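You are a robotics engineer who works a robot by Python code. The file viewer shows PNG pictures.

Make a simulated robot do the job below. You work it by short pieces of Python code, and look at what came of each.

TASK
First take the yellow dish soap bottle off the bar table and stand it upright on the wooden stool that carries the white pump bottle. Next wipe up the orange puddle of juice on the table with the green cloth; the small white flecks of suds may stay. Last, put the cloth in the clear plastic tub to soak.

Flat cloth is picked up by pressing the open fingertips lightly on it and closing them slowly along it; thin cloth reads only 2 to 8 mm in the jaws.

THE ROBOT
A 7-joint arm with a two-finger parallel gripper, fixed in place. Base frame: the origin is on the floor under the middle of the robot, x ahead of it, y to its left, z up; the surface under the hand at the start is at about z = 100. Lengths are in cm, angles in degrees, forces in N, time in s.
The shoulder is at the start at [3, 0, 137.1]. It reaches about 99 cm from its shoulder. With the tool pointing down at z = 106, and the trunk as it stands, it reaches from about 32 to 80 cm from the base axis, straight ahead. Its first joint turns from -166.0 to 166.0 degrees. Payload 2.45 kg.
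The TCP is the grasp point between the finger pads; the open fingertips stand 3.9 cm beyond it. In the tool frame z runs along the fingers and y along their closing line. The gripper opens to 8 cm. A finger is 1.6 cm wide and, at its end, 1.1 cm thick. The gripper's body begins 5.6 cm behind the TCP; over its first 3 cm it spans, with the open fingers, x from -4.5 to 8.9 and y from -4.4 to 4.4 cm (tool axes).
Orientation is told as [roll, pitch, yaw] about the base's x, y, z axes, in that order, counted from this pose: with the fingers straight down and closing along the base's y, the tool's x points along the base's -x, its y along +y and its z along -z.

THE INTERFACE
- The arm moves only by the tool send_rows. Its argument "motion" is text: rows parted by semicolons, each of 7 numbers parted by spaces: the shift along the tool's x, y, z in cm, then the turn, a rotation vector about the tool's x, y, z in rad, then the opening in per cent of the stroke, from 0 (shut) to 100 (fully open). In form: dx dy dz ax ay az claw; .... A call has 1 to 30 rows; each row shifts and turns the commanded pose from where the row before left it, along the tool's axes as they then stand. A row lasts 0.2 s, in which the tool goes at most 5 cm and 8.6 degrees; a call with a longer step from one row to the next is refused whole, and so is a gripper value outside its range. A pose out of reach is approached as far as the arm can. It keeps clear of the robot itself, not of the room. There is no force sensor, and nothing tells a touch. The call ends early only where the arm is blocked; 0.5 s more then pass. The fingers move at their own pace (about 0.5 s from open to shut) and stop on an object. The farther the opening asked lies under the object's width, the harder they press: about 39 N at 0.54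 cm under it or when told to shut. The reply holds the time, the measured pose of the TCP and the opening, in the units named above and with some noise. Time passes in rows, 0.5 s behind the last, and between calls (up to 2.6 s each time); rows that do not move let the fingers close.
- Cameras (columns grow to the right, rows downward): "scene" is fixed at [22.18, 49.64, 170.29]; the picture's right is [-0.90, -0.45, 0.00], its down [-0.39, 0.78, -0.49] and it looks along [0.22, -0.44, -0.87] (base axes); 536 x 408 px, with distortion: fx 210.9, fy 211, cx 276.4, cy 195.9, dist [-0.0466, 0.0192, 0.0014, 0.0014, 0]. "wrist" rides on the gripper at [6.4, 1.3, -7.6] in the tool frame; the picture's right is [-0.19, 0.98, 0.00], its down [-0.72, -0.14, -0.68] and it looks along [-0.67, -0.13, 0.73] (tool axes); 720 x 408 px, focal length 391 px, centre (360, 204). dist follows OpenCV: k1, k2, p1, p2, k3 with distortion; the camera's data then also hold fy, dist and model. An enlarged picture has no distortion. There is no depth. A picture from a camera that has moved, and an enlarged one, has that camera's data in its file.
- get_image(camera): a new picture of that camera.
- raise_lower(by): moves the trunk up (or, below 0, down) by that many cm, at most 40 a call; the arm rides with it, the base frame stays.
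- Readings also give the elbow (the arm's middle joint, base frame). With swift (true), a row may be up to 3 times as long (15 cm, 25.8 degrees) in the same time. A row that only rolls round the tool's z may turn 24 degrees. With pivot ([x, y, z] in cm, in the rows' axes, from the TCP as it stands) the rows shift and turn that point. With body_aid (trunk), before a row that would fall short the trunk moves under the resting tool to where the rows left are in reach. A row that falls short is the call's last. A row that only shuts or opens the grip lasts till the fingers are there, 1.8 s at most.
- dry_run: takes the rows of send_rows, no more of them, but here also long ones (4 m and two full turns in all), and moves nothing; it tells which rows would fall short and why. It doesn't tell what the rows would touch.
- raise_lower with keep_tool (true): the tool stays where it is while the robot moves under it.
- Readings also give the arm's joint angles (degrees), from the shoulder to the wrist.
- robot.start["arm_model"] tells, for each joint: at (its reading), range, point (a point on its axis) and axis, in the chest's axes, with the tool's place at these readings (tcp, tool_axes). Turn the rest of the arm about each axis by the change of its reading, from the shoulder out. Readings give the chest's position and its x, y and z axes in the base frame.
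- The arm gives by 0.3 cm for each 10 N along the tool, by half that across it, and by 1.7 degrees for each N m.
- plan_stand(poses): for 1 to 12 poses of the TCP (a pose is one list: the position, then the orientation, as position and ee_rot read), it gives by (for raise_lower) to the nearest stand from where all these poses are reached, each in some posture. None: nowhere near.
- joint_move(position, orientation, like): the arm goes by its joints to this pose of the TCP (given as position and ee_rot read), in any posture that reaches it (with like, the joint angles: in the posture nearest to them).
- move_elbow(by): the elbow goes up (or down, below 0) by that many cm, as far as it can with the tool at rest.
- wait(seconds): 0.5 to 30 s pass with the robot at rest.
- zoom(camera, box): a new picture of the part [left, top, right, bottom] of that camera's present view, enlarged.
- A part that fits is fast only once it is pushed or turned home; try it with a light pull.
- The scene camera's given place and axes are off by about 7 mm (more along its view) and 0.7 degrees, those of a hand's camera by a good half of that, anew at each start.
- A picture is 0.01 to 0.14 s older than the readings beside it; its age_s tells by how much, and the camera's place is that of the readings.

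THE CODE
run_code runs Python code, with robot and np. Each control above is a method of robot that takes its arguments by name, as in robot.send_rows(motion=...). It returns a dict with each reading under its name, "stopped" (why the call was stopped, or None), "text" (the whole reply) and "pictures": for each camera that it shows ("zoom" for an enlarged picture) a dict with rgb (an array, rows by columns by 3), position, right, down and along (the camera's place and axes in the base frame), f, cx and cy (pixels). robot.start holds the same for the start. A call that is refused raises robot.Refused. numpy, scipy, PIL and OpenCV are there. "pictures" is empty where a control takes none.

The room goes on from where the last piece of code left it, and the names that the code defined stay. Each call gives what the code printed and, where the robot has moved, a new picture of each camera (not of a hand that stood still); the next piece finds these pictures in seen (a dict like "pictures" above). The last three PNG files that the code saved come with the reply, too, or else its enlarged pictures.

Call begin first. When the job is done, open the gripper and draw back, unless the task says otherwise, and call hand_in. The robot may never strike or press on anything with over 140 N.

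Request:
begin()

```text
The code runs in /workdir/runs/start0.
clock: 0.0
position: [49.41, -13.78, 126.99]
ee_rot: [-0.1, 0.0, -0.1]
grip_width: 7.99
joint angles: [10.1, 24.4, -7.8, 113.6, 4.8, 42.3, -20.7]
elbow: [22.69, -4.0, 172.62]
trunk travel left (down, up): [-40.0, 14.0]
chest position: [-0.06, -0.02, 137.06]
chest axes: [[1.0, -0.0002, -0.0003], [0.0002, 1.0, 0.0], [0.0003, 0.0, 1.0]]
at 0 s; pictures: scene, wrist
```

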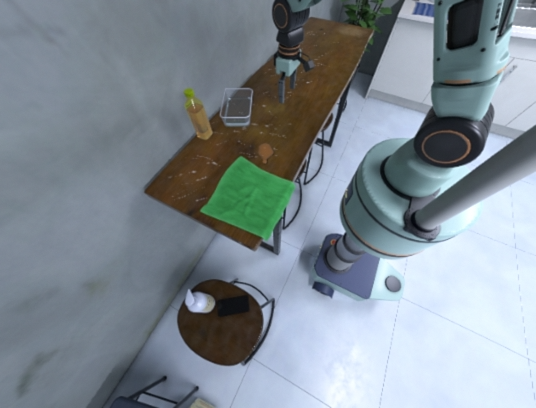

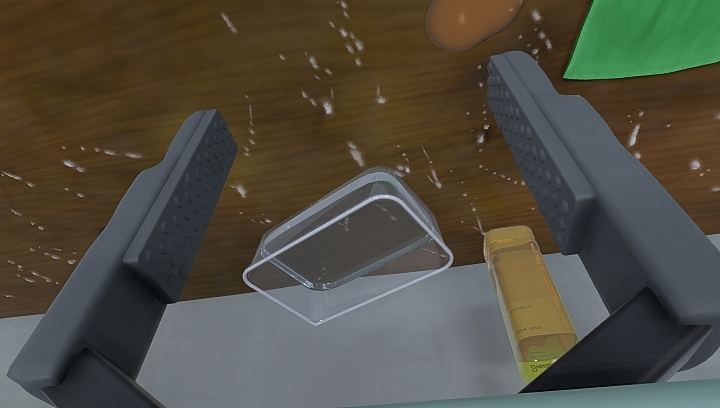

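```python
import json
for k,v in robot.start.items():
    if k!='pictures': print(k, v)
for c,p in robot.start['pictures'].items():
    print(c,{k:v for k,v in p.items() if k!='rgb'})
r=robot.zoom(camera='scene',box=[130,60,330,260]); z1=r['pictures']['zoom']
print({k:v for k,v in z1.items() if k!='rgb'}, z1['rgb'].shape)
r=robot.zoom(camera='scene',box=[160,250,300,380]); z2=r['pictures']['zoom']
print({k:v for k,v in z2.items() if k!='rgb'})
```

```text
stopped None
text clock: 0.0
position: [49.41, -13.78, 126.99]
ee_rot: [-0.1, 0.0, -0.1]
grip_width: 7.99
joint angles: [10.1, 24.4, -7.8, 113.6, 4.8, 42.3, -20.7]
elbow: [22.69, -4.0, 172.62]
trunk travel left (down, up): [-40.0, 14.0]
chest position: [-0.06, -0.02, 137.06]
chest axes: [[1.0, -0.0002, -0.0003], [0.0002, 1.0, 0.0], [0.0003, 0.0, 1.0]]
clock 0.0
position [49.41, -13.78, 126.99]
ee_rot [-0.1, 0.0, -0.1]
grip_width 7.99
joint angles [10.1, 24.4, -7.8, 113.6, 4.8, 42.3, -20.7]
elbow [22.69, -4.0, 172.62]
trunk travel left (down, up) [-40.0, 14.0]
chest position [-0.06, -0.02, 137.06]
chest axes [[1.0, -0.0002, -0.0003], [0.0002, 1.0, 0.0], [0.0003, 0.0, 1.0]]
arm_model {'at': [10.07, 24.42, -7.77, 113.57, 4.77, 42.31, -20.67], 'range': [[-164.0, 164.0], [-84.0, 118.0], [-147.0, 147.0], [2.0, 147.0], [-164.0, 164.0], [-115.0, 115.0], [-172.0, 172.0]], 'point': [[2.96, 0.0, -17.28], [2.96, 0.0, 0.03], [7.91, -0.88, 11.11], [22.88, -4.08, 35.35], [33.26, -7.65, 29.14], [49.3, -13.7, 10.32], [49.31, -13.7, 3.32]], 'axis': [[0.0003, 0.0, -1.0], [0.1749, 0.9846, 0.0], [0.4068, -0.0723, 0.9107], [0.2945, 0.954, -0.0558], [0.63, -0.2377, -0.7393], [0.3532, 0.9356, 0.0002], [0.0004, 0.0, -1.0]], 'slides': [False, False, False, False, False, False, False], 'tcp': [49.31, -13.7, -10.05], 'tool_axes': [[-1.0, 0.0002,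 -0.0004], [0.0002, 1.0, 0.0], [0.0004, 0.0, -1.0]]}
scene {'position': array([ 22.18,  49.64, 170.29]), 'right': array([-0.895 , -0.4462,  0.    ]), 'down': array([-0.388 ,  0.7783, -0.4936]), 'along': array([ 0.2202, -0.4418, -0.8697]), 'f': 210.9, 'cx': 276.4, 'cy': 195.9, 'fy': 211.0, 'dist': array([-0.0466,  0.0192,  0.0014,  0.0014,  0.    ]), 'model': 'radial', 'age_s': 0.033}
wrist {'position': array([ 42.9 , -12.38, 134.66]), 'right': array([ 1.935e-01,  9.811e-01, -1.000e-04]), 'down': array([ 0.7183, -0.1416,  0.6811]), 'along': array([ 0.6682, -0.1319, -0.7322]), 'f': 391.3, 'cx': 360.0, 'cy': 204.0, 'age_s': 0.034}
{'position': array([ 22.18,  49.64, 170.29]), 'right': array([-0.895 , -0.4462,  0.    ]), 'down': array([-0.388 ,  0.7783, -0.4936]), 'along': array([ 0.2202, -0.4418, -0.8697]), 'f': 418.4, 'cx': 364.0, 'cy': 278.6, 'age_s': 0.033} (408, 536, 3)
{'position': array([ 22.18,  49.64, 170.29]), 'right': array([-0.895 , -0.4462,  0.    ]), 'down': array([-0.388 ,  0.7783, -0.4936]), 'along': array([ 0.2202, -0.4418, -0.8697]), 'f': 639.9, 'cx': 413.7, 'cy': -164.7, 'age_s': 0.033}
at 0 s; pictures: 002_zoom.png, 003_zoom.png
```

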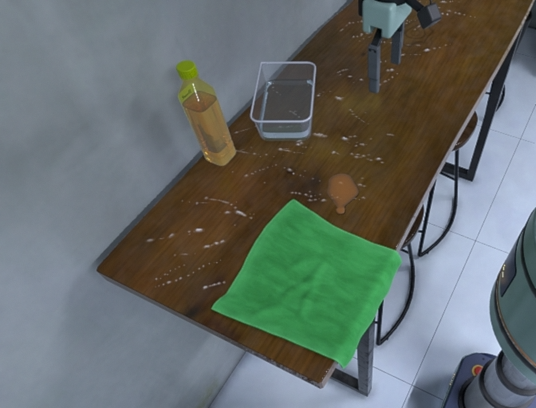

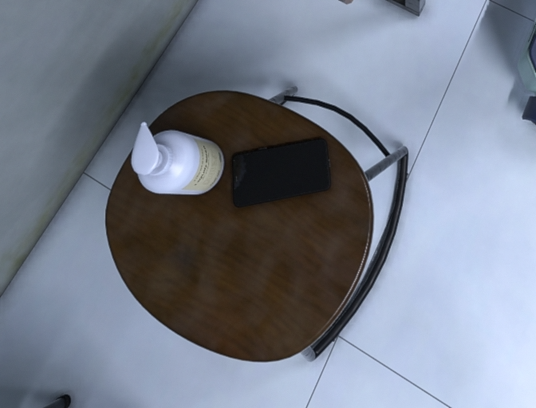

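```python
import numpy as np, cv2
from scipy.spatial.transform import Rotation as Rot
from PIL import Image
np.set_printoptions(precision=2,suppress=True)
def ray(p,u,v):
    if 'dist' in p and p['dist'] is not None:
        K=np.array([[p['f'],0,p['cx']],[0,p.get('fy',p['f']),p['cy']],[0,0,1]])
        x,y=cv2.undistortPoints(np.array([[[u,v]]],float),K,np.array(p['dist']))[0,0]
    else:
        x=(u-p['cx'])/p['f']; y=(v-p['cy'])/p['f']
    d=np.array(p['along'])+x*np.array(p['right'])+y*np.array(p['down'])
    return np.array(p['position'],float), d/np.linalg.norm(d)
def onz(p,u,v,z):
    o,d=ray(p,u,v); return o+d*(z-o[2])/d[2]
def proj(p,P):
    q=np.array(P,float)-p['position']; x=q@p['right']/(q@p['along']); y=q@p['down']/(q@p['along'])
    if 'dist' in p and p['dist'] is not None:
        k1,k2,p1,p2,k3=p['dist']; r2=x*x+y*y; s=1+k1*r2+k2*r2*r2+k3*r2**3
        x,y=x*s+2*p1*x*y+p2*(r2+2*x*x), y*s+p1*(r2+2*y*y)+2*p2*x*y
    return np.array([p['f']*x+p['cx'],p.get('fy',p['f'])*y+p['cy']])
def tri(obs):
    A=np.zeros((3,3));b=np.zeros(3); rs=[ray(*o) for o in obs]
    for o,d in rs:
        M=np.eye(3)-np.outer(d,d);A+=M;b+=M@o
    P=np.linalg.solve(A,b)
    return P,[round(float(np.linalg.norm(np.cross(P-o,d))),2) for o,d in rs]
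R0=np.diag([-1.,1,-1])
def Rof(rpy): return Rot.from_euler('xyz',rpy,degrees=True).as_matrix()@R0
def rpyof(R): return Rot.from_matrix(R@R0.T).as_euler('xyz',degrees=True)
w0=robot.start['pictures']['wrist']; s0=robot.start['pictures']['scene']
print('cloth corner',tri([(z1,293,199),(w0,563,78)]))
print('bottle base',onz(z1,220,158,100),onz(w0,510,236,100))
print('puddle',onz(z1,342,187,100),onz(w0,470,15,100))
for n,uv in dict(c1=(293,199),c2=(401,252),c3=(346,367),c4=(212,308),t1=(97,268),t2=(320,383),t3=(440,175),tb=(350,2)).items(): print(n,onz(z1,*uv,100))
for zz in (60,65,70,75):
    print(zz,[onz(z2,*uv,zz) for uv in [(240,225),(106,220),(372,215),(225,91),(260,361),(200,165),(280,172)]])
def up(p,name,box=None,s=2):
    im=Image.fromarray(p['rgb'])
    if box: im=im.crop(box)
    im.resize((int(im.width*s),int(im.height*s)),Image.LANCZOS).save(name)
r=robot.zoom(camera='scene',box=[170,80,260,150]); z3=r['pictures']['zoom']
r=robot.zoom(camera='wrist',box=[400,200,720,408]); z4=r['pictures']['zoom']
```

```text
cloth corner (array([62.55,  3.04, 99.96]), [0.05, 0.05])
bottle base [ 84.03   0.11 100.  ] [ 83.94  -0.46 100.  ]
puddle [ 54.68  -4.69 100.  ] [ 55.17  -5.45 100.  ]
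c1 [ 62.58   3.06 100.  ]
c2 [ 36.08   5.14 100.  ]
c3 [ 34.93  31.01 100.  ]
c4 [ 62.45  32.15 100.  ]
t1 [ 87.88  35.14 100.  ]
t2 [ 37.58  35.43 100.  ]
t3 [ 36.63 -17.65 100.  ]
tb [ 87.72 -72.13 100.  ]
60 [array([43.56, 64.09, 60.  ]), array([61.64, 72.4 , 60.  ]), array([26.76, 54.3 , 60.  ]), array([56.2 , 49.72, 60.  ]), array([32.25, 76.  , 60.  ]), array([53.5 , 60.26, 60.  ]), array([42.01, 55.59, 60.  ])]
65 [array([42.59, 63.43, 65.  ]), array([59.85, 71.36, 65.  ]), array([26.55, 54.09, 65.  ]), array([54.66, 49.72, 65.  ]), array([31.79, 74.8 , 65.  ]), array([52.08, 59.78, 65.  ]), array([41.11, 55.32, 65.  ])]
70 [array([41.62, 62.78, 70.  ]), array([58.06, 70.33, 70.  ]), array([26.35, 53.88, 70.  ]), array([53.11, 49.71, 70.  ]), array([31.34, 73.61, 70.  ]), array([50.66, 59.3 , 70.  ]), array([40.21, 55.05, 70.  ])]
75 [array([40.65, 62.12, 75.  ]), array([56.27, 69.3 , 75.  ]), array([26.14, 53.66, 75.  ]), array([51.57, 49.71, 75.  ]), array([30.88, 72.41, 75.  ]), array([49.24, 58.81, 75.  ]), array([39.31, 54.78, 75.  ])]
at 0 s; pictures: 004_zoom.png, 005_zoom.png
```

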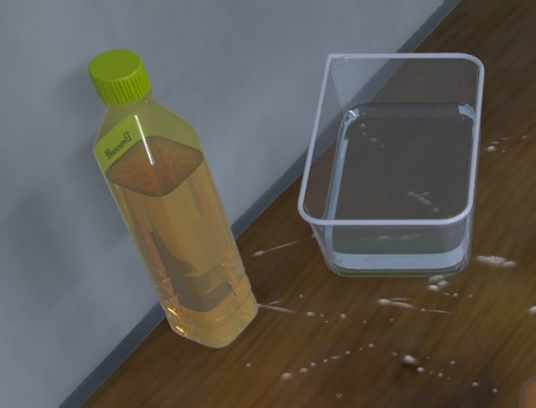

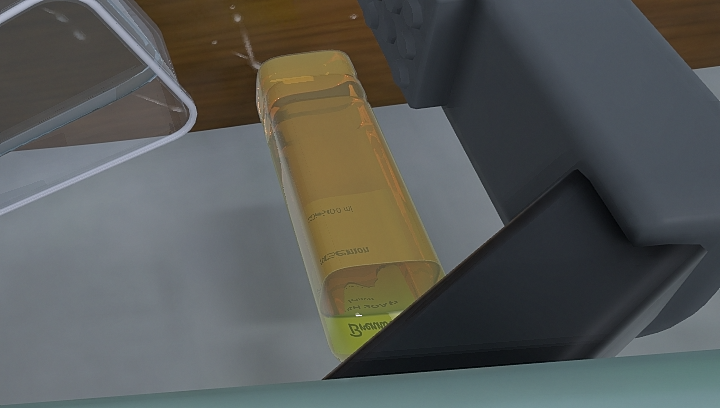

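```python
for uv in [(220,349),(259,314),(169,328)]: print('bottle base',onz(z3,*uv,100))
for uv in [(258,62),(345,50)]: print('bottle base w',onz(z4,*uv,100))
for zz in (116,118,120,122,124): print(zz,onz(z3,115,65,zz))
print('tub rim')
for a,b in [((328,55),(318,324)),((480,58),(245,275)),((466,218),(385,196)),((303,216),(452,258))]:
    print(tri([(z3,*a),(w0,*b)]))
state={}
def upd(r):
    state['P']=np.array(r['position'],float); state['R']=Rof(r['ee_rot']); state['r']=r
    return r
upd(robot.start)
state['g']=100
def show(r): print('t',r['clock'],'P',r['position'],'rot',r['ee_rot'],'w',r['grip_width'],'J',r['joint angles'],'elb',r['elbow'],'trunk',r['trunk travel left (down, up)'],'stop',r['stopped'])
def mkrows(wps,P=None,R=None,step=3.0,astep=6.0):
    # wps: list of (P,R,grip[,step])
    P=state['P'].copy() if P is None else np.array(P,float); R=state['R'].copy() if R is None else R
    rows=[]
    for wp in wps:
        P1,R1,g=wp[:3]; st=wp[3] if len(wp)>3 else step
        P1=np.array(P1,float); rv=Rot.from_matrix(R.T@R1).as_rotvec()
        n=max(1,int(np.ceil(np.linalg.norm(P1-P)/st-1e-6)),int(np.ceil(np.degrees(np.linalg.norm(rv))/astep-1e-6)))
        dP=(P1-P)/n
        for i in range(n):
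            d=R.T@dP; rows.append([*d,*(rv/n),g]); R=R@Rot.from_rotvec(rv/n).as_matrix()
        P=P1
    return rows
def fmt(rows): return '; '.join(' '.join('%.4f'%x for x in r) for r in rows)
def go(wps,step=3.0,astep=6.0,dry=False,**kw):
    rows=mkrows(wps,step=step,astep=astep)
    if dry:
        rows=mkrows(wps,step=5*max(1,len(rows)/25),astep=8*max(1,len(rows)/25))
        r=robot.dry_run(motion=fmt(rows)); print(r['text']); return r
    for i in range(0,len(rows),30):
        r=robot.send_rows(motion=fmt(rows[i:i+30]),**kw); upd(r)
        if r['stopped']: break
    state['g']=wps[-1][2]
    show(r); return r
def Ryp(yaw,tilt,roll=0):
    # tilt: fingers lean from straight down toward heading yaw; roll about the tool's z
    return Rot.from_euler('z',yaw,degrees=True).as_matrix()@Rot.from_euler('y',-tilt,degrees=True).as_matrix()@R0@Rot.from_euler('z',roll,degrees=True).as_matrix()
print(Ryp(0,45),rpyof(Ryp(0,45)))
go([([60,0,132],Ryp(0,20),100)],dry=True)
```

```text
bottle base [ 81.97   1.97 100.  ]
bottle base [ 81.43  -2.66 100.  ]
bottle base [ 87.07   1.92 100.  ]
bottle base w [ 82.44  -3.76 100.  ]
bottle base w [ 82.37   1.77 100.  ]
116 [ 92.33  -7.13 116.  ]
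118 [ 89.74  -5.04 118.  ]
120 [ 87.16  -2.95 120.  ]
122 [ 84.57  -0.86 122.  ]
124 [ 81.99   1.23 124.  ]
tub rim
(array([ 89.57, -27.39, 106.16]), [0.33, 0.33])
(array([ 77.4 , -33.11, 106.01]), [0.28, 0.28])
(array([ 68.39, -14.9 , 105.64]), [0.3, 0.3])
(array([ 79.6 ,  -8.81, 105.86]), [0.02, 0.02])
[[-0.71  0.    0.71]
 [ 0.    1.    0.  ]
 [-0.71  0.   -0.71]] [  0. -45.   0.]
every row is in reach
at 0 s; pictures: scene, wrist
```

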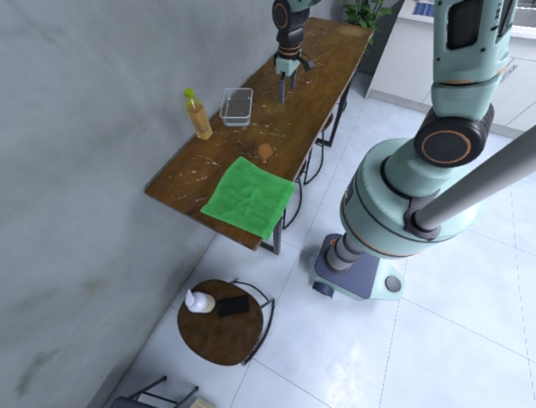

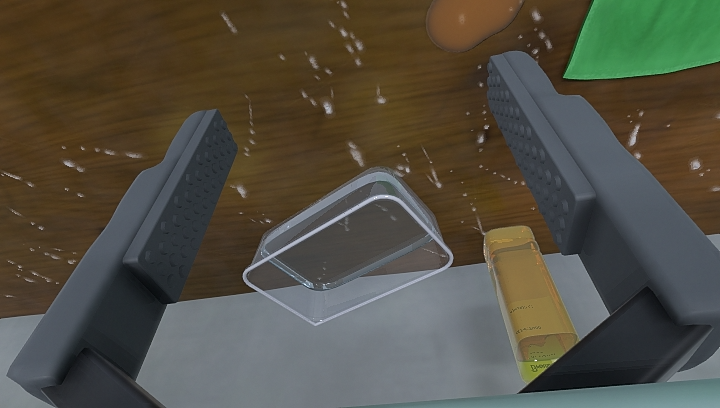

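```python
r=go([([48,10,127],Ryp(25,0),100),([40,42,122],Ryp(60,0),100)],step=4)
```

```text
t 3.6 P [39.68, 42.1, 122.03] rot [-0.1, 0.2, 59.9] w 7.99 J [-39.6, 37.6, 12.6, 100.2, -11.4, 43.7, -2.0] elb [23.89, 18.09, 166.98] trunk [-40.0, 14.0] stop None
at 4 s; pictures: scene, wrist
```

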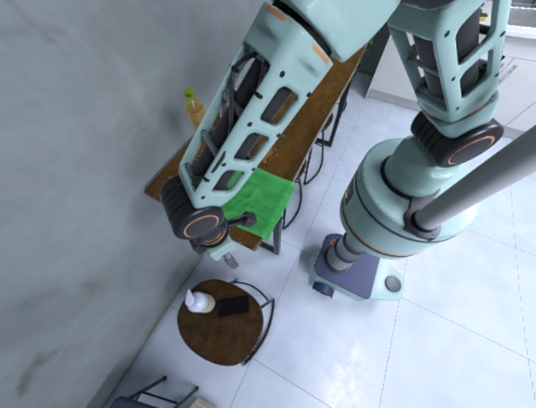

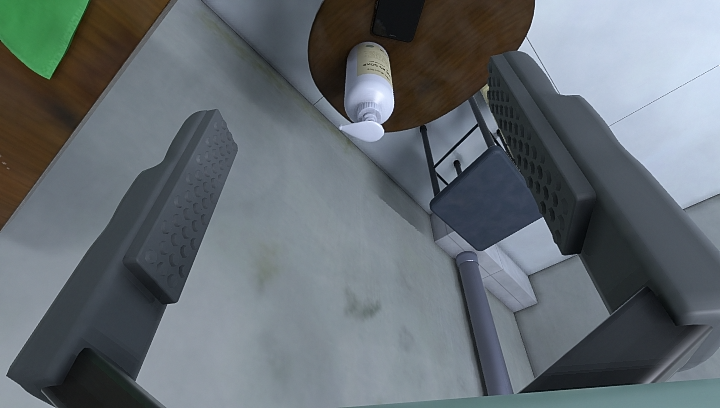

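```python
w1=seen['wrist']
r=go([([35,46,116],Ryp(60,-18),100)],step=3)
w2=robot.get_image(camera='wrist')['pictures']['wrist']
up(w2,'a.png',(200,0,620,300),2.5)
up(w1,'b.png',(280,0,560,160),3)
up(z2,'c.png',(90,70,390,370),3)
```

```text
t 5.4 P [35.03, 46.16, 115.97] rot [0.3, 17.8, 60.5] w 7.99 J [-47.9, 50.9, 11.8, 86.3, -11.2, 61.7, 3.3] elb [25.23, 25.62, 159.87] trunk [-40.0, 14.0] stop None
at 5 s; pictures: scene, wrist, a.png, b.png, c.png
```

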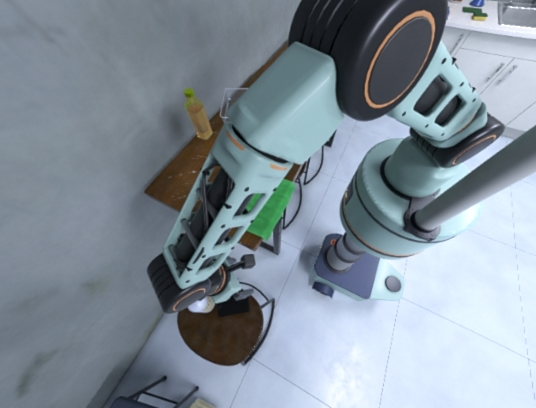

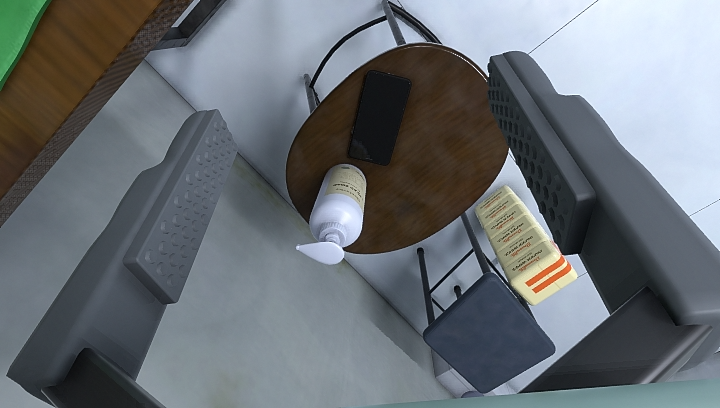

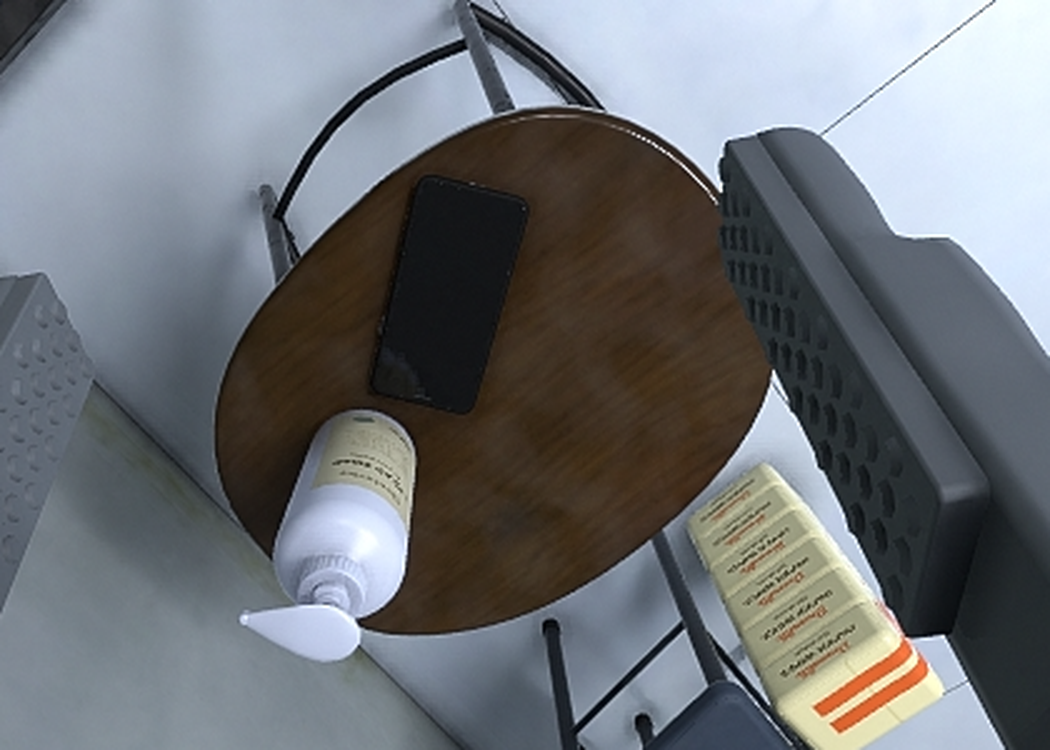

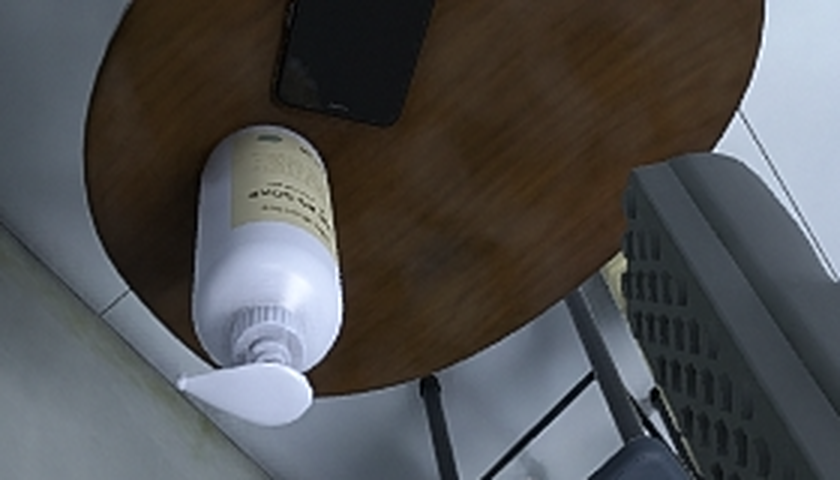

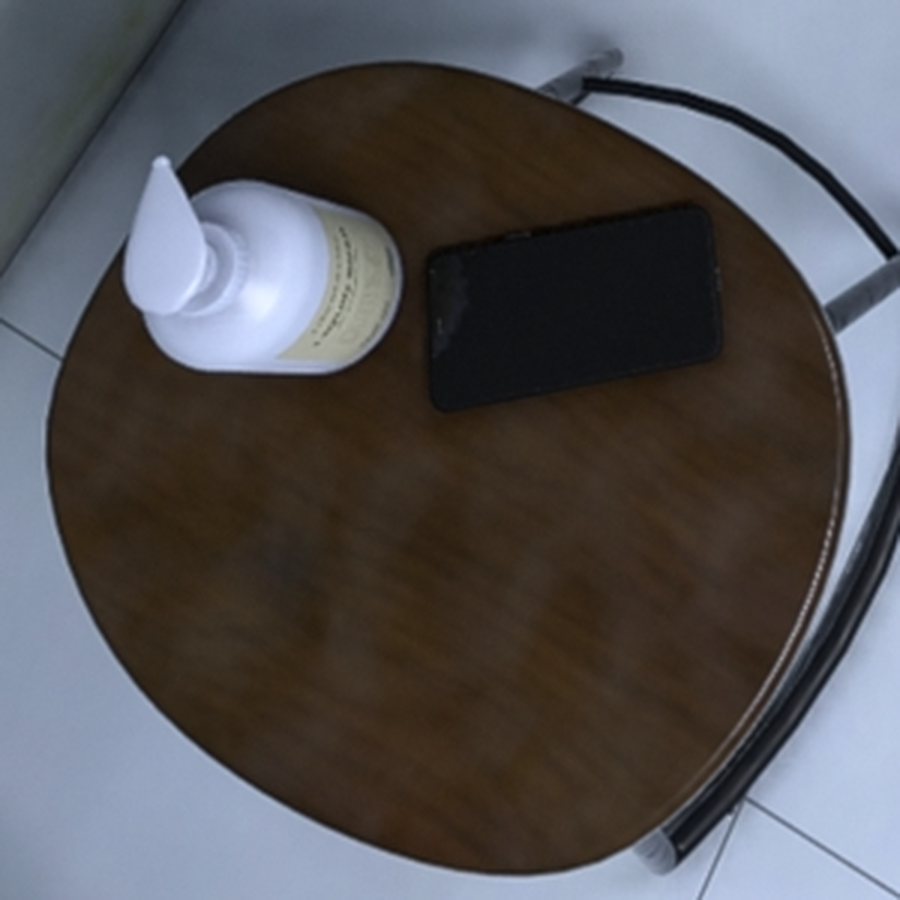

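```python
A=lambda u,v:(w2,200+(u+.5)/2.5-.5,(v+.5)/2.5-.5); B=lambda u,v:(w1,280+(u+.5)/3-.5,(v+.5)/3-.5); C=lambda u,v:(z2,90+(u+.5)/3-.5,70+(v+.5)/3-.5)
print(tri([A(371,393),B(274,104),C(428,252)]))
print(tri([A(470,415),B(397,128),C(434,414)]))
print(tri([A(421,174),C(708,202)]))
print(tri([A(531,200),C(724,358)]))
print('pump tip',tri([A(242,620),B(180,384),C(161,158)]))
r=go([([24,60,108],Ryp(40,-15),100)],step=3)
w3=robot.get_image(camera='wrist')['pictures']['wrist']
up(w3,'a.png',(150,0,570,300),2.5)
```

```text
(array([50.19, 56.72, 60.2 ]), [0.22, 0.07, 0.29])
(array([45.89, 62.61, 59.65]), [0.33, 0.08, 0.25])
(array([39.07, 48.2 , 54.03]), [0.03, 0.03])
(array([34.28, 54.21, 55.79]), [0.08, 0.08])
pump tip (array([56.47, 57.05, 83.32]), [0.37, 0.18, 0.5])
t 7.4 P [24.3, 60.05, 108.07] rot [-0.3, 14.8, 39.6] w 7.99 J [-62.8, 65.5, 10.3, 68.4, -3.0, 59.8, 30.3] elb [19.94, 34.87, 150.16] trunk [-40.0, 14.0] stop None
at 7 s; pictures: scene, wrist, a.png
```

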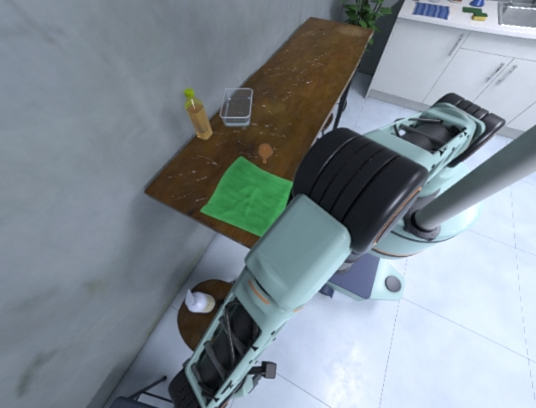

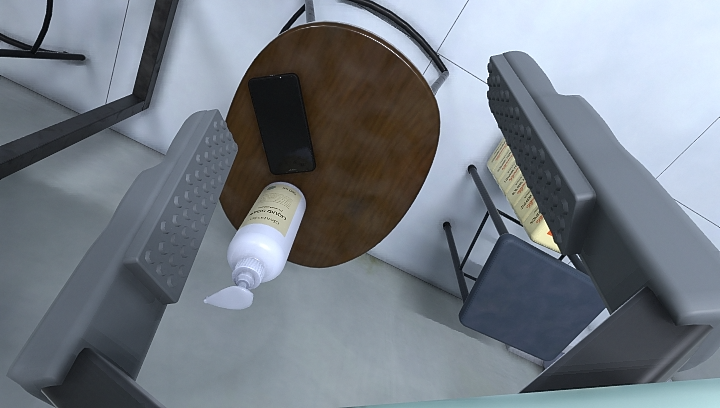

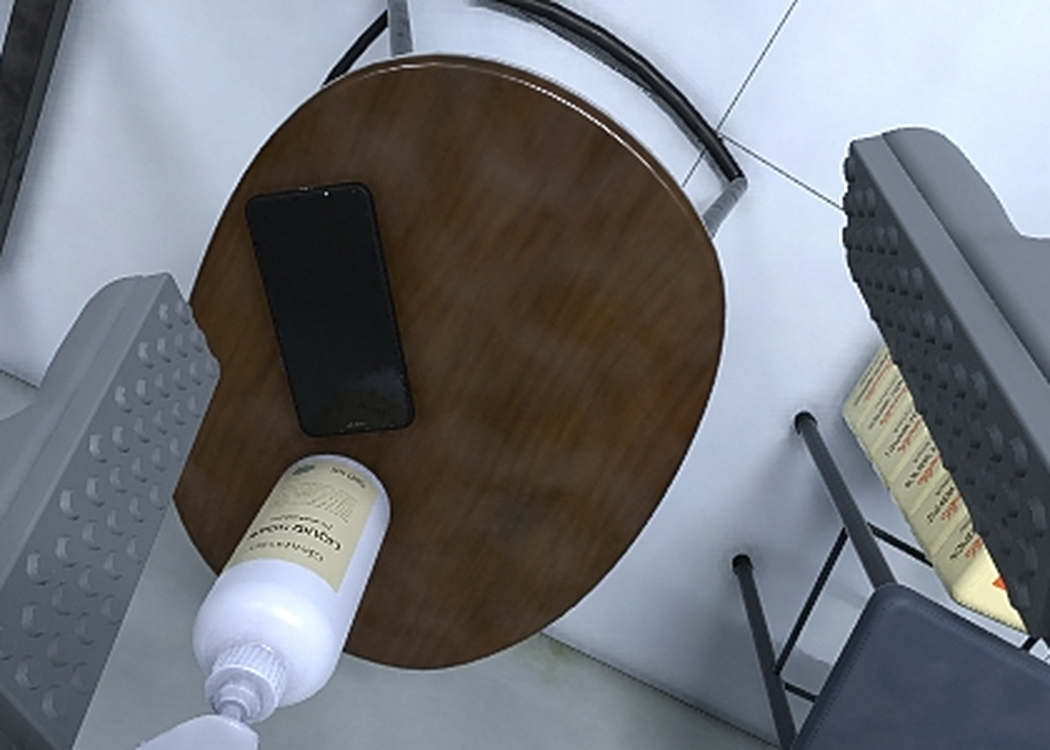

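```python
D=lambda u,v:(w3,150+(u+.5)/2.5-.5,(v+.5)/2.5-.5)
for o in [[A(371,393),B(274,104),C(428,252),D(303,437)],[A(470,415),B(397,128),C(434,414),D(415,426)],[A(421,174),C(708,202),D(245,197)],[A(531,200),C(724,358),D(369,181)]]:
    print(tri(o), tri([x for x in o if x[0] is not z2]))
print('pump tip',tri([A(242,620),B(180,384),C(161,158),(w3,204,301)]))
print('floor cross',tri([D(719,133),C(745,797)]))
for zz in (60,):
    print([onz(*D(*uv),zz) for uv in [(440,55),(600,110),(722,300),(680,510),(560,625),(430,668),(175,490),(230,200),(520,350)]])
```

```text
(array([49.45, 56.08, 63.38]), [0.07, 0.3, 0.57, 0.25]) (array([49.54, 55.92, 63.48]), [0.16, 0.13, 0.04])
(array([45.34, 61.7 , 63.03]), [0.2, 0.25, 0.7, 0.35]) (array([45.37, 61.41, 63.44]), [0.03, 0.16, 0.13])
(array([37.9 , 47.87, 63.69]), [0.36, 0.51, 0.17]) (array([38.14, 47.59, 63.09]), [0.02, 0.02])
(array([33.83, 53.39, 63.21]), [0.38, 0.63, 0.26]) (array([34.02, 53.11, 62.92]), [0.05, 0.05])
pump tip (array([55.75, 56.56, 84.93]), [0.18, 0.34, 0.68, 0.23])
floor cross (array([24.87, 75.23, 22.9 ]), [0.14, 0.14])
[array([27.03, 53.49, 60.  ]), array([25.22, 62.31, 60.  ]), array([30.65, 73.92, 60.  ]), array([43.66, 79.5 , 60.  ]), array([55.7 , 77.31, 60.  ]), array([63.93, 71.05, 60.  ]), array([59.49, 49.69, 60.  ]), array([39.73, 46.25, 60.  ]), array([39.29, 65.08, 60.  ])]
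at 7 s; pictures: none, as the robot has not moved
```

```python
def pose(P,R): return [*map(float,P),*map(float,rpyof(R))]
print(robot.plan_stand(poses=[pose([84.8,-.7,112],Ryp(0,75)),pose([72,-.7,116],Ryp(0,75))])['text'])
print(robot.plan_stand(poses=[pose([37,66,74],Ryp(62,75)),pose([37,66,90],Ryp(62,75)),pose([31,55,78],Ryp(62,75))])['text'])
print(robot.plan_stand(poses=[pose([33,60,82],Ryp(62,-15))])['text'])
```

```text
by: -10.0
by: -30.0
by: -30.0
at 7 s; pictures: scene, wrist
```

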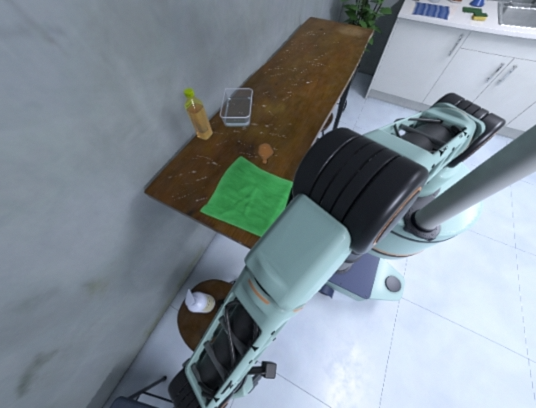

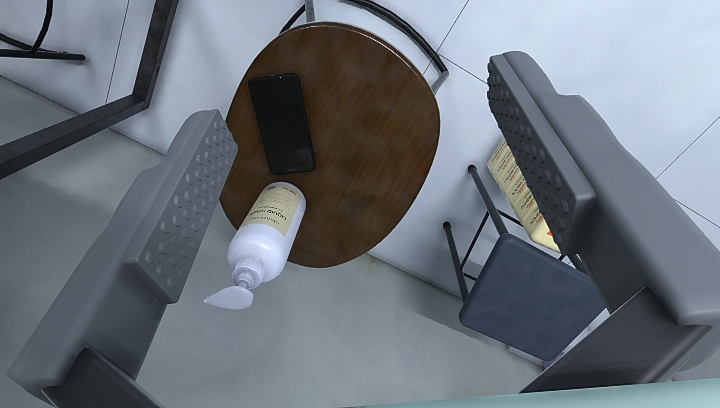

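```python
r=upd(robot.raise_lower(by=-24)); show(r)
w4=robot.get_image(camera='wrist')['pictures']['wrist']
sA=robot.get_image(camera='scene')['pictures']['scene']
r=go([([33,60,82],Ryp(62,-15),100)],step=2)
w5=robot.get_image(camera='wrist')['pictures']['wrist']
up(w4,'a.png',None,1.5)
```

```text
t 11.0 P [24.24, 60.04, 84.09] rot [-0.1, 14.9, 39.7] w 7.99 J [-63.0, 65.6, 9.8, 68.5, -2.3, 59.4, 29.8] elb [19.87, 34.56, 126.59] trunk [-16.0, 38.0] stop None
t 13.1 P [32.95, 60.0, 81.91] rot [0.1, 15.0, 61.8] w 7.99 J [-58.6, 74.0, 10.7, 53.4, -10.6, 68.5, 6.4] elb [23.27, 34.34, 120.84] trunk [-16.0, 38.0] stop None
at 13 s; pictures: scene, wrist, a.png
```

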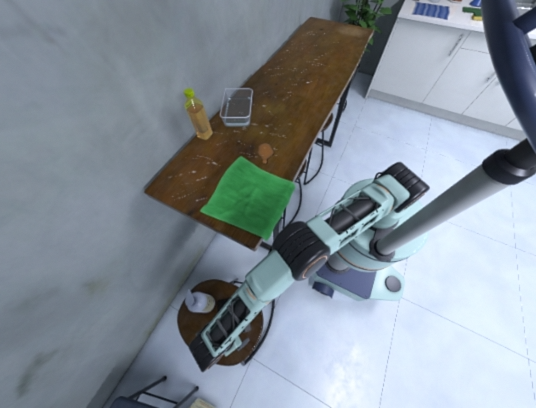

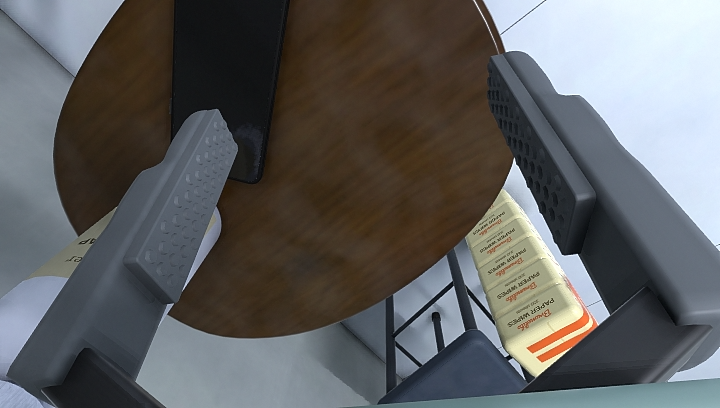

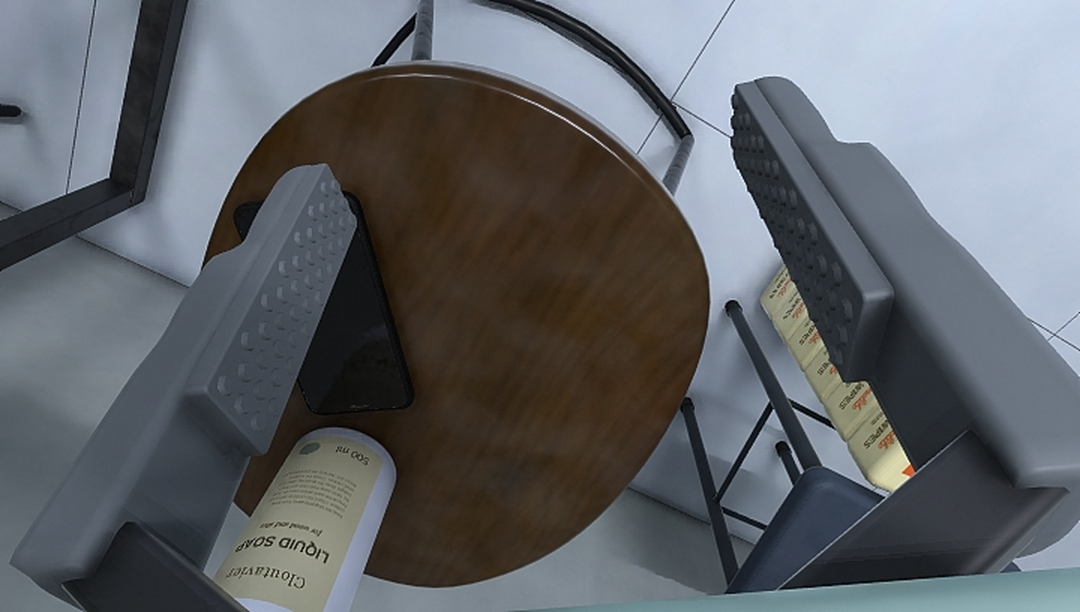

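```python
r=go([([22,66,80],Ryp(15,-8),100)],step=2)
w6=robot.get_image(camera='wrist')['pictures']['wrist']
def ortho(p,x0,x1,y0,y1,z,res=0.05):
    xs=np.arange(x1,x0,-res); ys=np.arange(y1,y0,-res)   # rows: x descending (up=+x), cols: y descending (left=+y)
    X,Y=np.meshgrid(xs,ys,indexing='ij'); Q=np.stack([X,Y,np.full_like(X,z)],-1)-p['position']
    d=Q@p['along']; x=Q@p['right']/d; y=Q@p['down']/d
    if 'dist' in p and p['dist'] is not None:
        k1,k2,p1,p2,k3=p['dist']; r2=x*x+y*y; s=1+k1*r2+k2*r2*r2
        x,y=x*s+2*p1*x*y+p2*(r2+2*x*x), y*s+p1*(r2+2*y*y)+2*p2*x*y
    return cv2.remap(p['rgb'],(p['f']*x+p['cx']).astype('f4'),(p.get('fy',p['f'])*y+p['cy']).astype('f4'),cv2.INTER_CUBIC)
def bp(im,a=2,b=14):
    g=im.astype('f4').mean(2); return cv2.GaussianBlur(g,(0,0),a)-cv2.GaussianBlur(g,(0,0),b)
def ncc(a,b): a=a-a.mean();b=b-b.mean(); return (a*b).sum()/np.sqrt((a*a).sum()*(b*b).sum())
for box in [(34,44,63,71),(43,52,66,73)]:
  for n,(pa,pb) in dict(w45=(w4,w5),w56=(w5,w6),w46=(w4,w6),w35=(w3,w5),w26=(w2,w6),w25=(w2,w5)).items():
    zs=np.arange(59,66,.1); sc=[ncc(bp(ortho(pa,*box,z)),bp(ortho(pb,*box,z))) for z in zs]
    print(box,n,round(zs[np.argmax(sc)],1),round(max(sc),2))
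Image.fromarray(np.hstack([ortho(p,22,66,42,82,62.3,.1) for p in (w3,w4,w5,w6)])).save('a.png')
```

```text
t 15.3 P [22.01, 66.0, 80.07] rot [-0.3, 7.9, 15.1] w 7.99 J [-69.8, 71.7, 4.5, 60.4, 2.6, 52.5, 54.6] elb [16.39, 37.16, 122.18] trunk [-16.0, 38.0] stop None
(34, 44, 63, 71) w45 62.9 0.97
(34, 44, 63, 71) w56 62.3 0.94
(34, 44, 63, 71) w46 62.0 0.91
(34, 44, 63, 71) w35 62.4 0.95
(34, 44, 63, 71) w26 62.6 0.92
(34, 44, 63, 71) w25 63.6 0.94
(43, 52, 66, 73) w45 63.0 0.97
(43, 52, 66, 73) w56 62.4 0.96
(43, 52, 66, 73) w46 62.0 0.95
(43, 52, 66, 73) w35 62.6 0.92
(43, 52, 66, 73) w26 62.7 0.92
(43, 52, 66, 73) w25 63.3 0.92
at 15 s; pictures: scene, wrist, a.png
```

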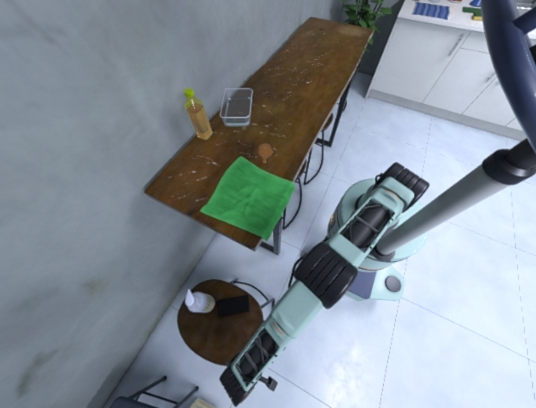

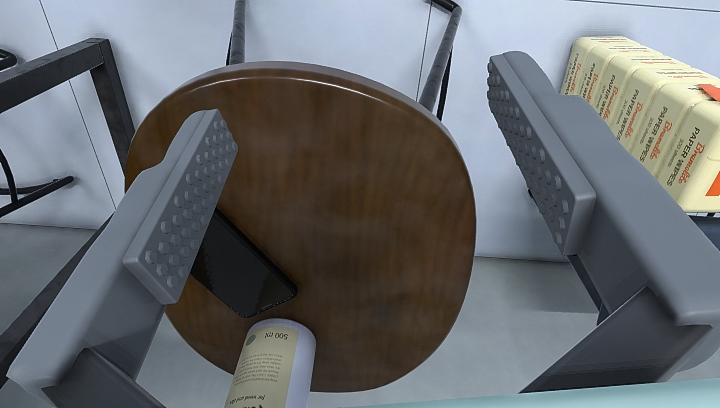

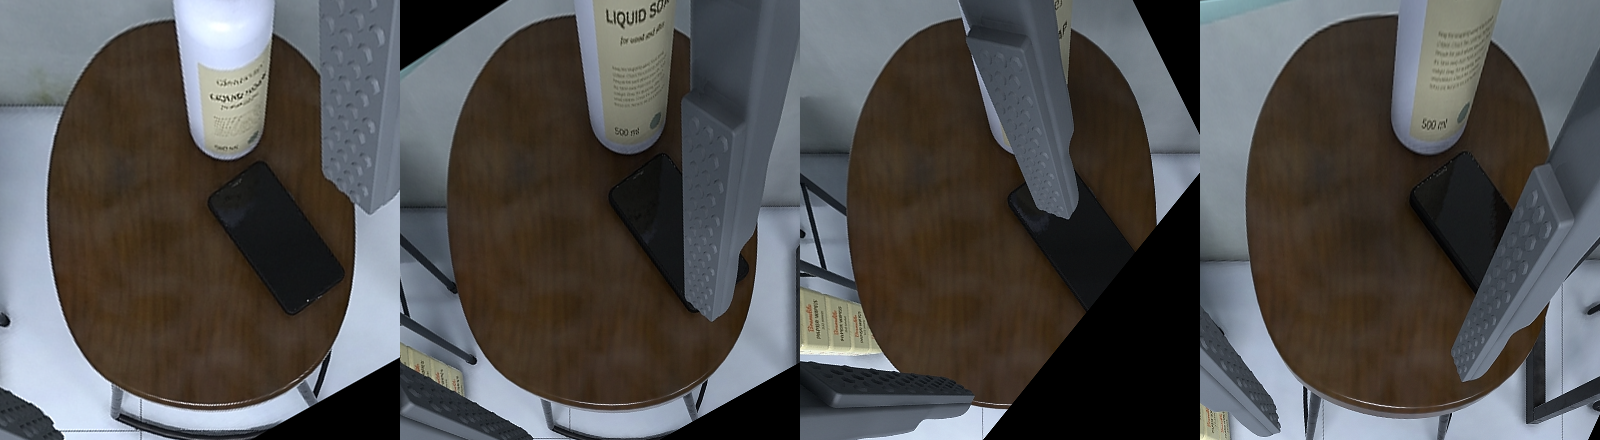

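```python
r=go([([24,58,98],Ryp(40,0),100)],step=3)
r=upd(robot.raise_lower(by=20)); show(r)
r=go([([36,40,120],Ryp(35,0),100),([42,20,120],Ryp(0,-20),100)],step=4)
t1=robot.get_image(camera='wrist')['pictures']['wrist']
r=go([([48,-3,116],Ryp(0,-15),100)],step=4)
t2=robot.get_image(camera='wrist')['pictures']['wrist']
r=go([([62,-1,118],Ryp(0,5),100)],step=4)
t3=robot.get_image(camera='wrist')['pictures']['wrist']
up(t1,'a.png',None,1.5);up(t2,'b.png',None,1.5)
```

```text
t 17.4 P [23.95, 57.81, 97.99] rot [0.1, 0.1, 40.1] w 7.99 J [-65.3, 43.7, 7.1, 87.9, -6.4, 48.8, 34.6] elb [15.35, 28.05, 139.87] trunk [-16.0, 38.0] stop None
t 20.5 P [23.99, 57.84, 117.85] rot [0.1, 0.0, 40.0] w 7.99 J [-65.2, 43.5, 7.3, 87.8, -6.6, 49.1, 34.8] elb [15.24, 28.4, 160.01] trunk [-36.0, 18.0] stop None
t 23.6 P [42.06, 19.99, 119.96] rot [0.1, 20.1, 0.4] w 7.99 J [-23.0, 30.5, 0.5, 111.4, 9.1, 57.0, 16.9] elb [25.27, 9.29, 166.21] trunk [-36.0, 18.0] stop None
t 25.6 P [47.94, -3.06, 116.0] rot [0.3, 15.1, -0.2] w 7.99 J [-1.4, 34.4, -6.3, 111.5, 3.5, 49.5, -6.7] elb [28.98, 0.21, 164.34] trunk [-36.0, 18.0] stop None
t 26.9 P [62.07, -0.76, 117.96] rot [-0.4, -5.1, 0.4] w 7.99 J [-3.0, 38.4, -5.1, 97.6, 4.6, 39.1, -4.6] elb [31.48, 1.09, 162.28] trunk [-36.0, 18.0] stop None
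at 27 s; pictures: scene, wrist, a.png, b.png
```

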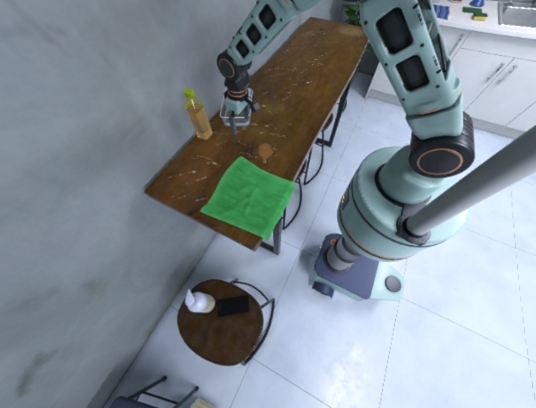

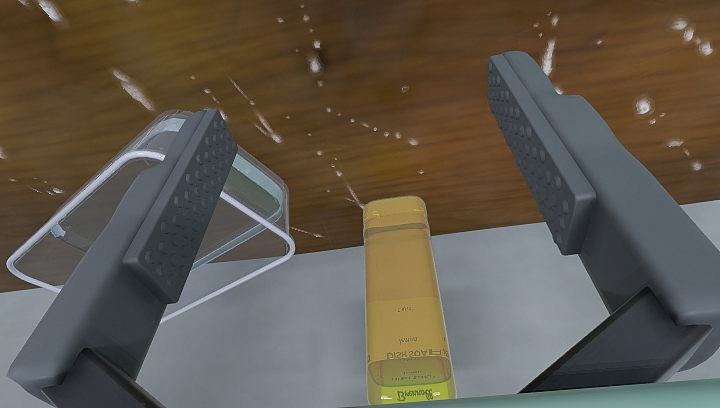

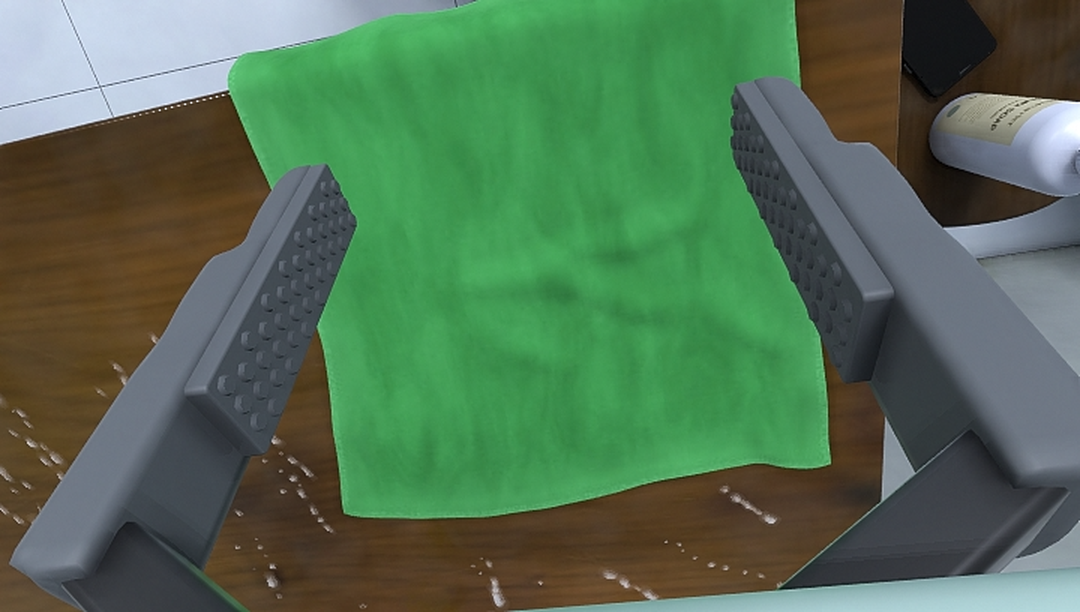

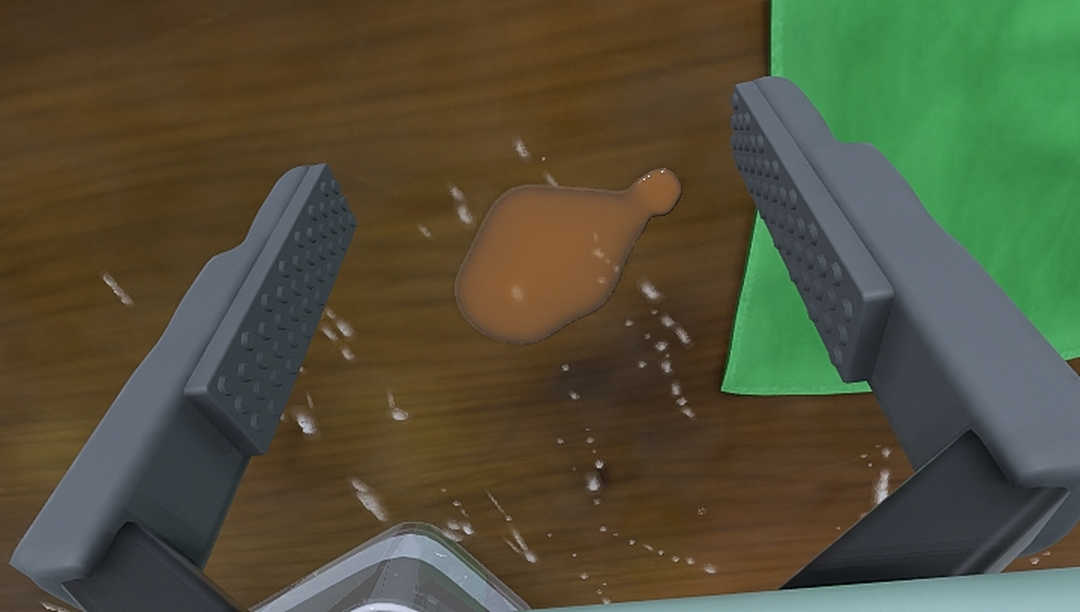

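```python
for box,prs in [((64,74,-9,1),dict(t23=(t2,t3),w03=(w0,t3),w02=(w0,t2))),((63,72,-2,5),dict(t12=(t1,t2),t13=(t1,t3),t23=(t2,t3)))]:
  for n,(pa,pb) in prs.items():
    zs=np.arange(98,102,.1); sc=[ncc(bp(ortho(pa,*box,z)),bp(ortho(pb,*box,z))) for z in zs]
    print(box,n,round(zs[np.argmax(sc)],1),round(max(sc),2))
z5=robot.zoom(camera='wrist',box=[300,170,520,408])['pictures']['zoom']
Image.fromarray(np.hstack([ortho(p,32,92,-25,37,100,.1) for p in (t1,t2,t3)])).save('a.png')
up(z5,'b.png',None,1.5)
```

```text
(64, 74, -9, 1) t23 101.9 0.96
(64, 74, -9, 1) w03 100.8 0.81
(64, 74, -9, 1) w02 101.0 0.06
(63, 72, -2, 5) t12 101.2 0.18
(63, 72, -2, 5) t13 100.1 0.15
(63, 72, -2, 5) t23 101.9 0.28
at 27 s; pictures: a.png, b.png
```

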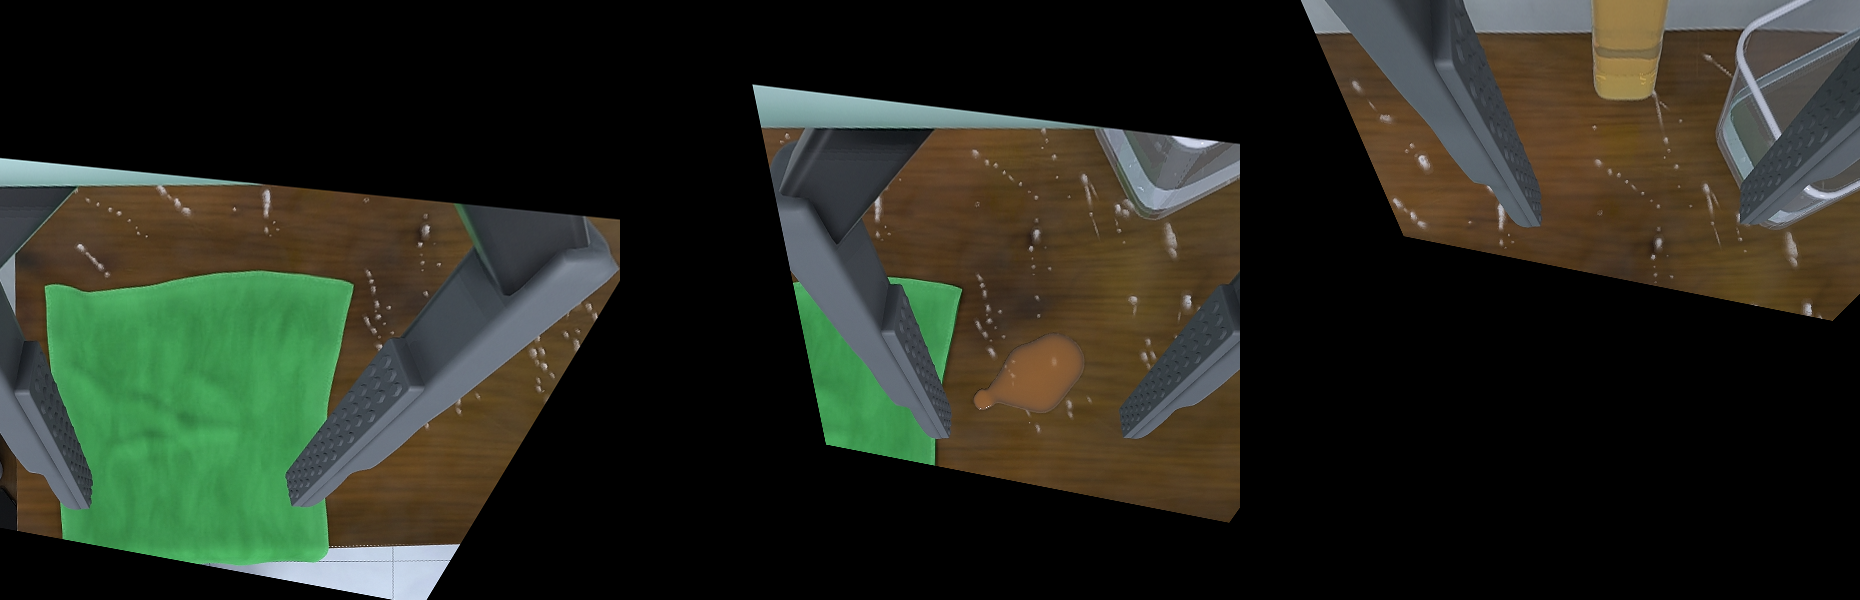

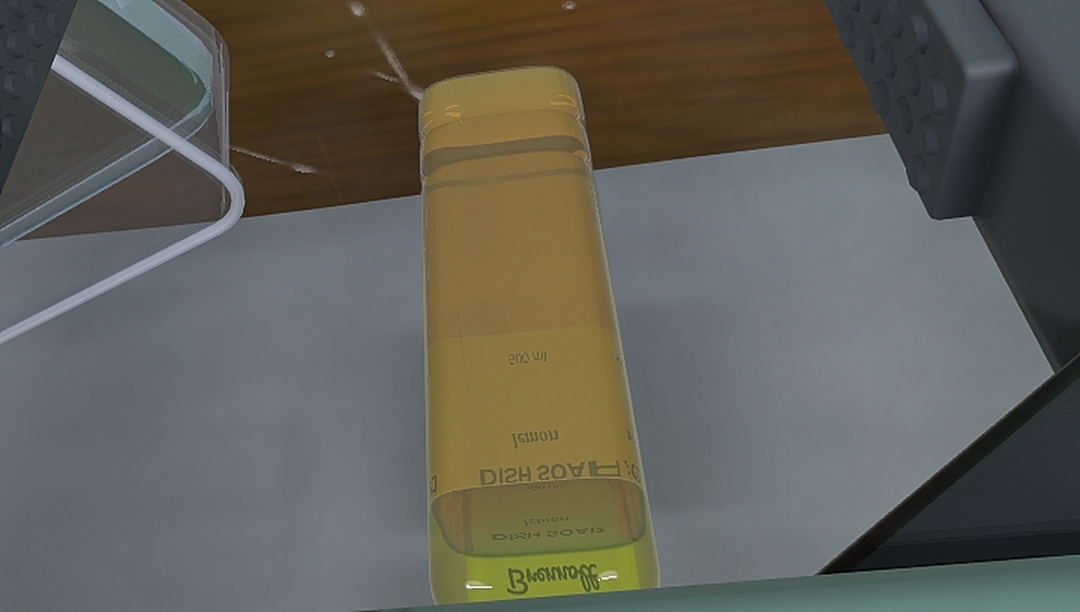

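```python
TV=[w0,t1,t2,t3]
def snap(): 
    return robot.get_image(camera='wrist')['pictures']['wrist']
for P,R in [([62,-3,112],Ryp(0,-20)),([62,-12,113],Ryp(45,-10)),([62,10,113],Ryp(-45,-10)),([54,0,110],Ryp(0,5))]:
    go([(P,R,100)],step=3); robot.wait(seconds=0.5); TV.append(snap())
Image.fromarray(np.vstack([np.hstack([ortho(p,45,90,-25,20,100.7,.1) for p in TV[:4]]),np.hstack([ortho(p,45,90,-25,20,100.7,.1) for p in TV[4:]])])).save('a.png')
```

```text
t 28.5 P [61.91, -3.07, 112.21] rot [0.1, 19.9, 0.0] w 7.99 J [-1.3, 54.7, -6.7, 77.5, 4.8, 67.9, -6.0] elb [38.48, 0.32, 153.3] trunk [-36.0, 18.0] stop None
t 31.0 P [62.04, -11.94, 112.83] rot [0.1, 10.1, 44.6] w 7.99 J [8.6, 48.9, -0.2, 86.3, -10.1, 51.3, -46.6] elb [35.78, -5.1, 156.62] trunk [-36.0, 18.0] stop None
t 35.0 P [61.87, 9.9, 112.98] rot [0.0, 9.9, -45.0] w 7.99 J [-14.4, 48.7, -11.3, 87.8, 20.7, 52.3, 37.6] elb [35.6, 7.53, 156.96] trunk [-36.0, 18.0] stop None
t 37.6 P [54.1, 0.0, 109.85] rot [0.0, -5.0, 0.2] w 7.99 J [-2.5, 39.5, -3.1, 113.8, 5.6, 21.8, -5.1] elb [31.98, 1.01, 162.02] trunk [-36.0, 18.0] stop None
at 38 s; pictures: scene, wrist, a.png
```

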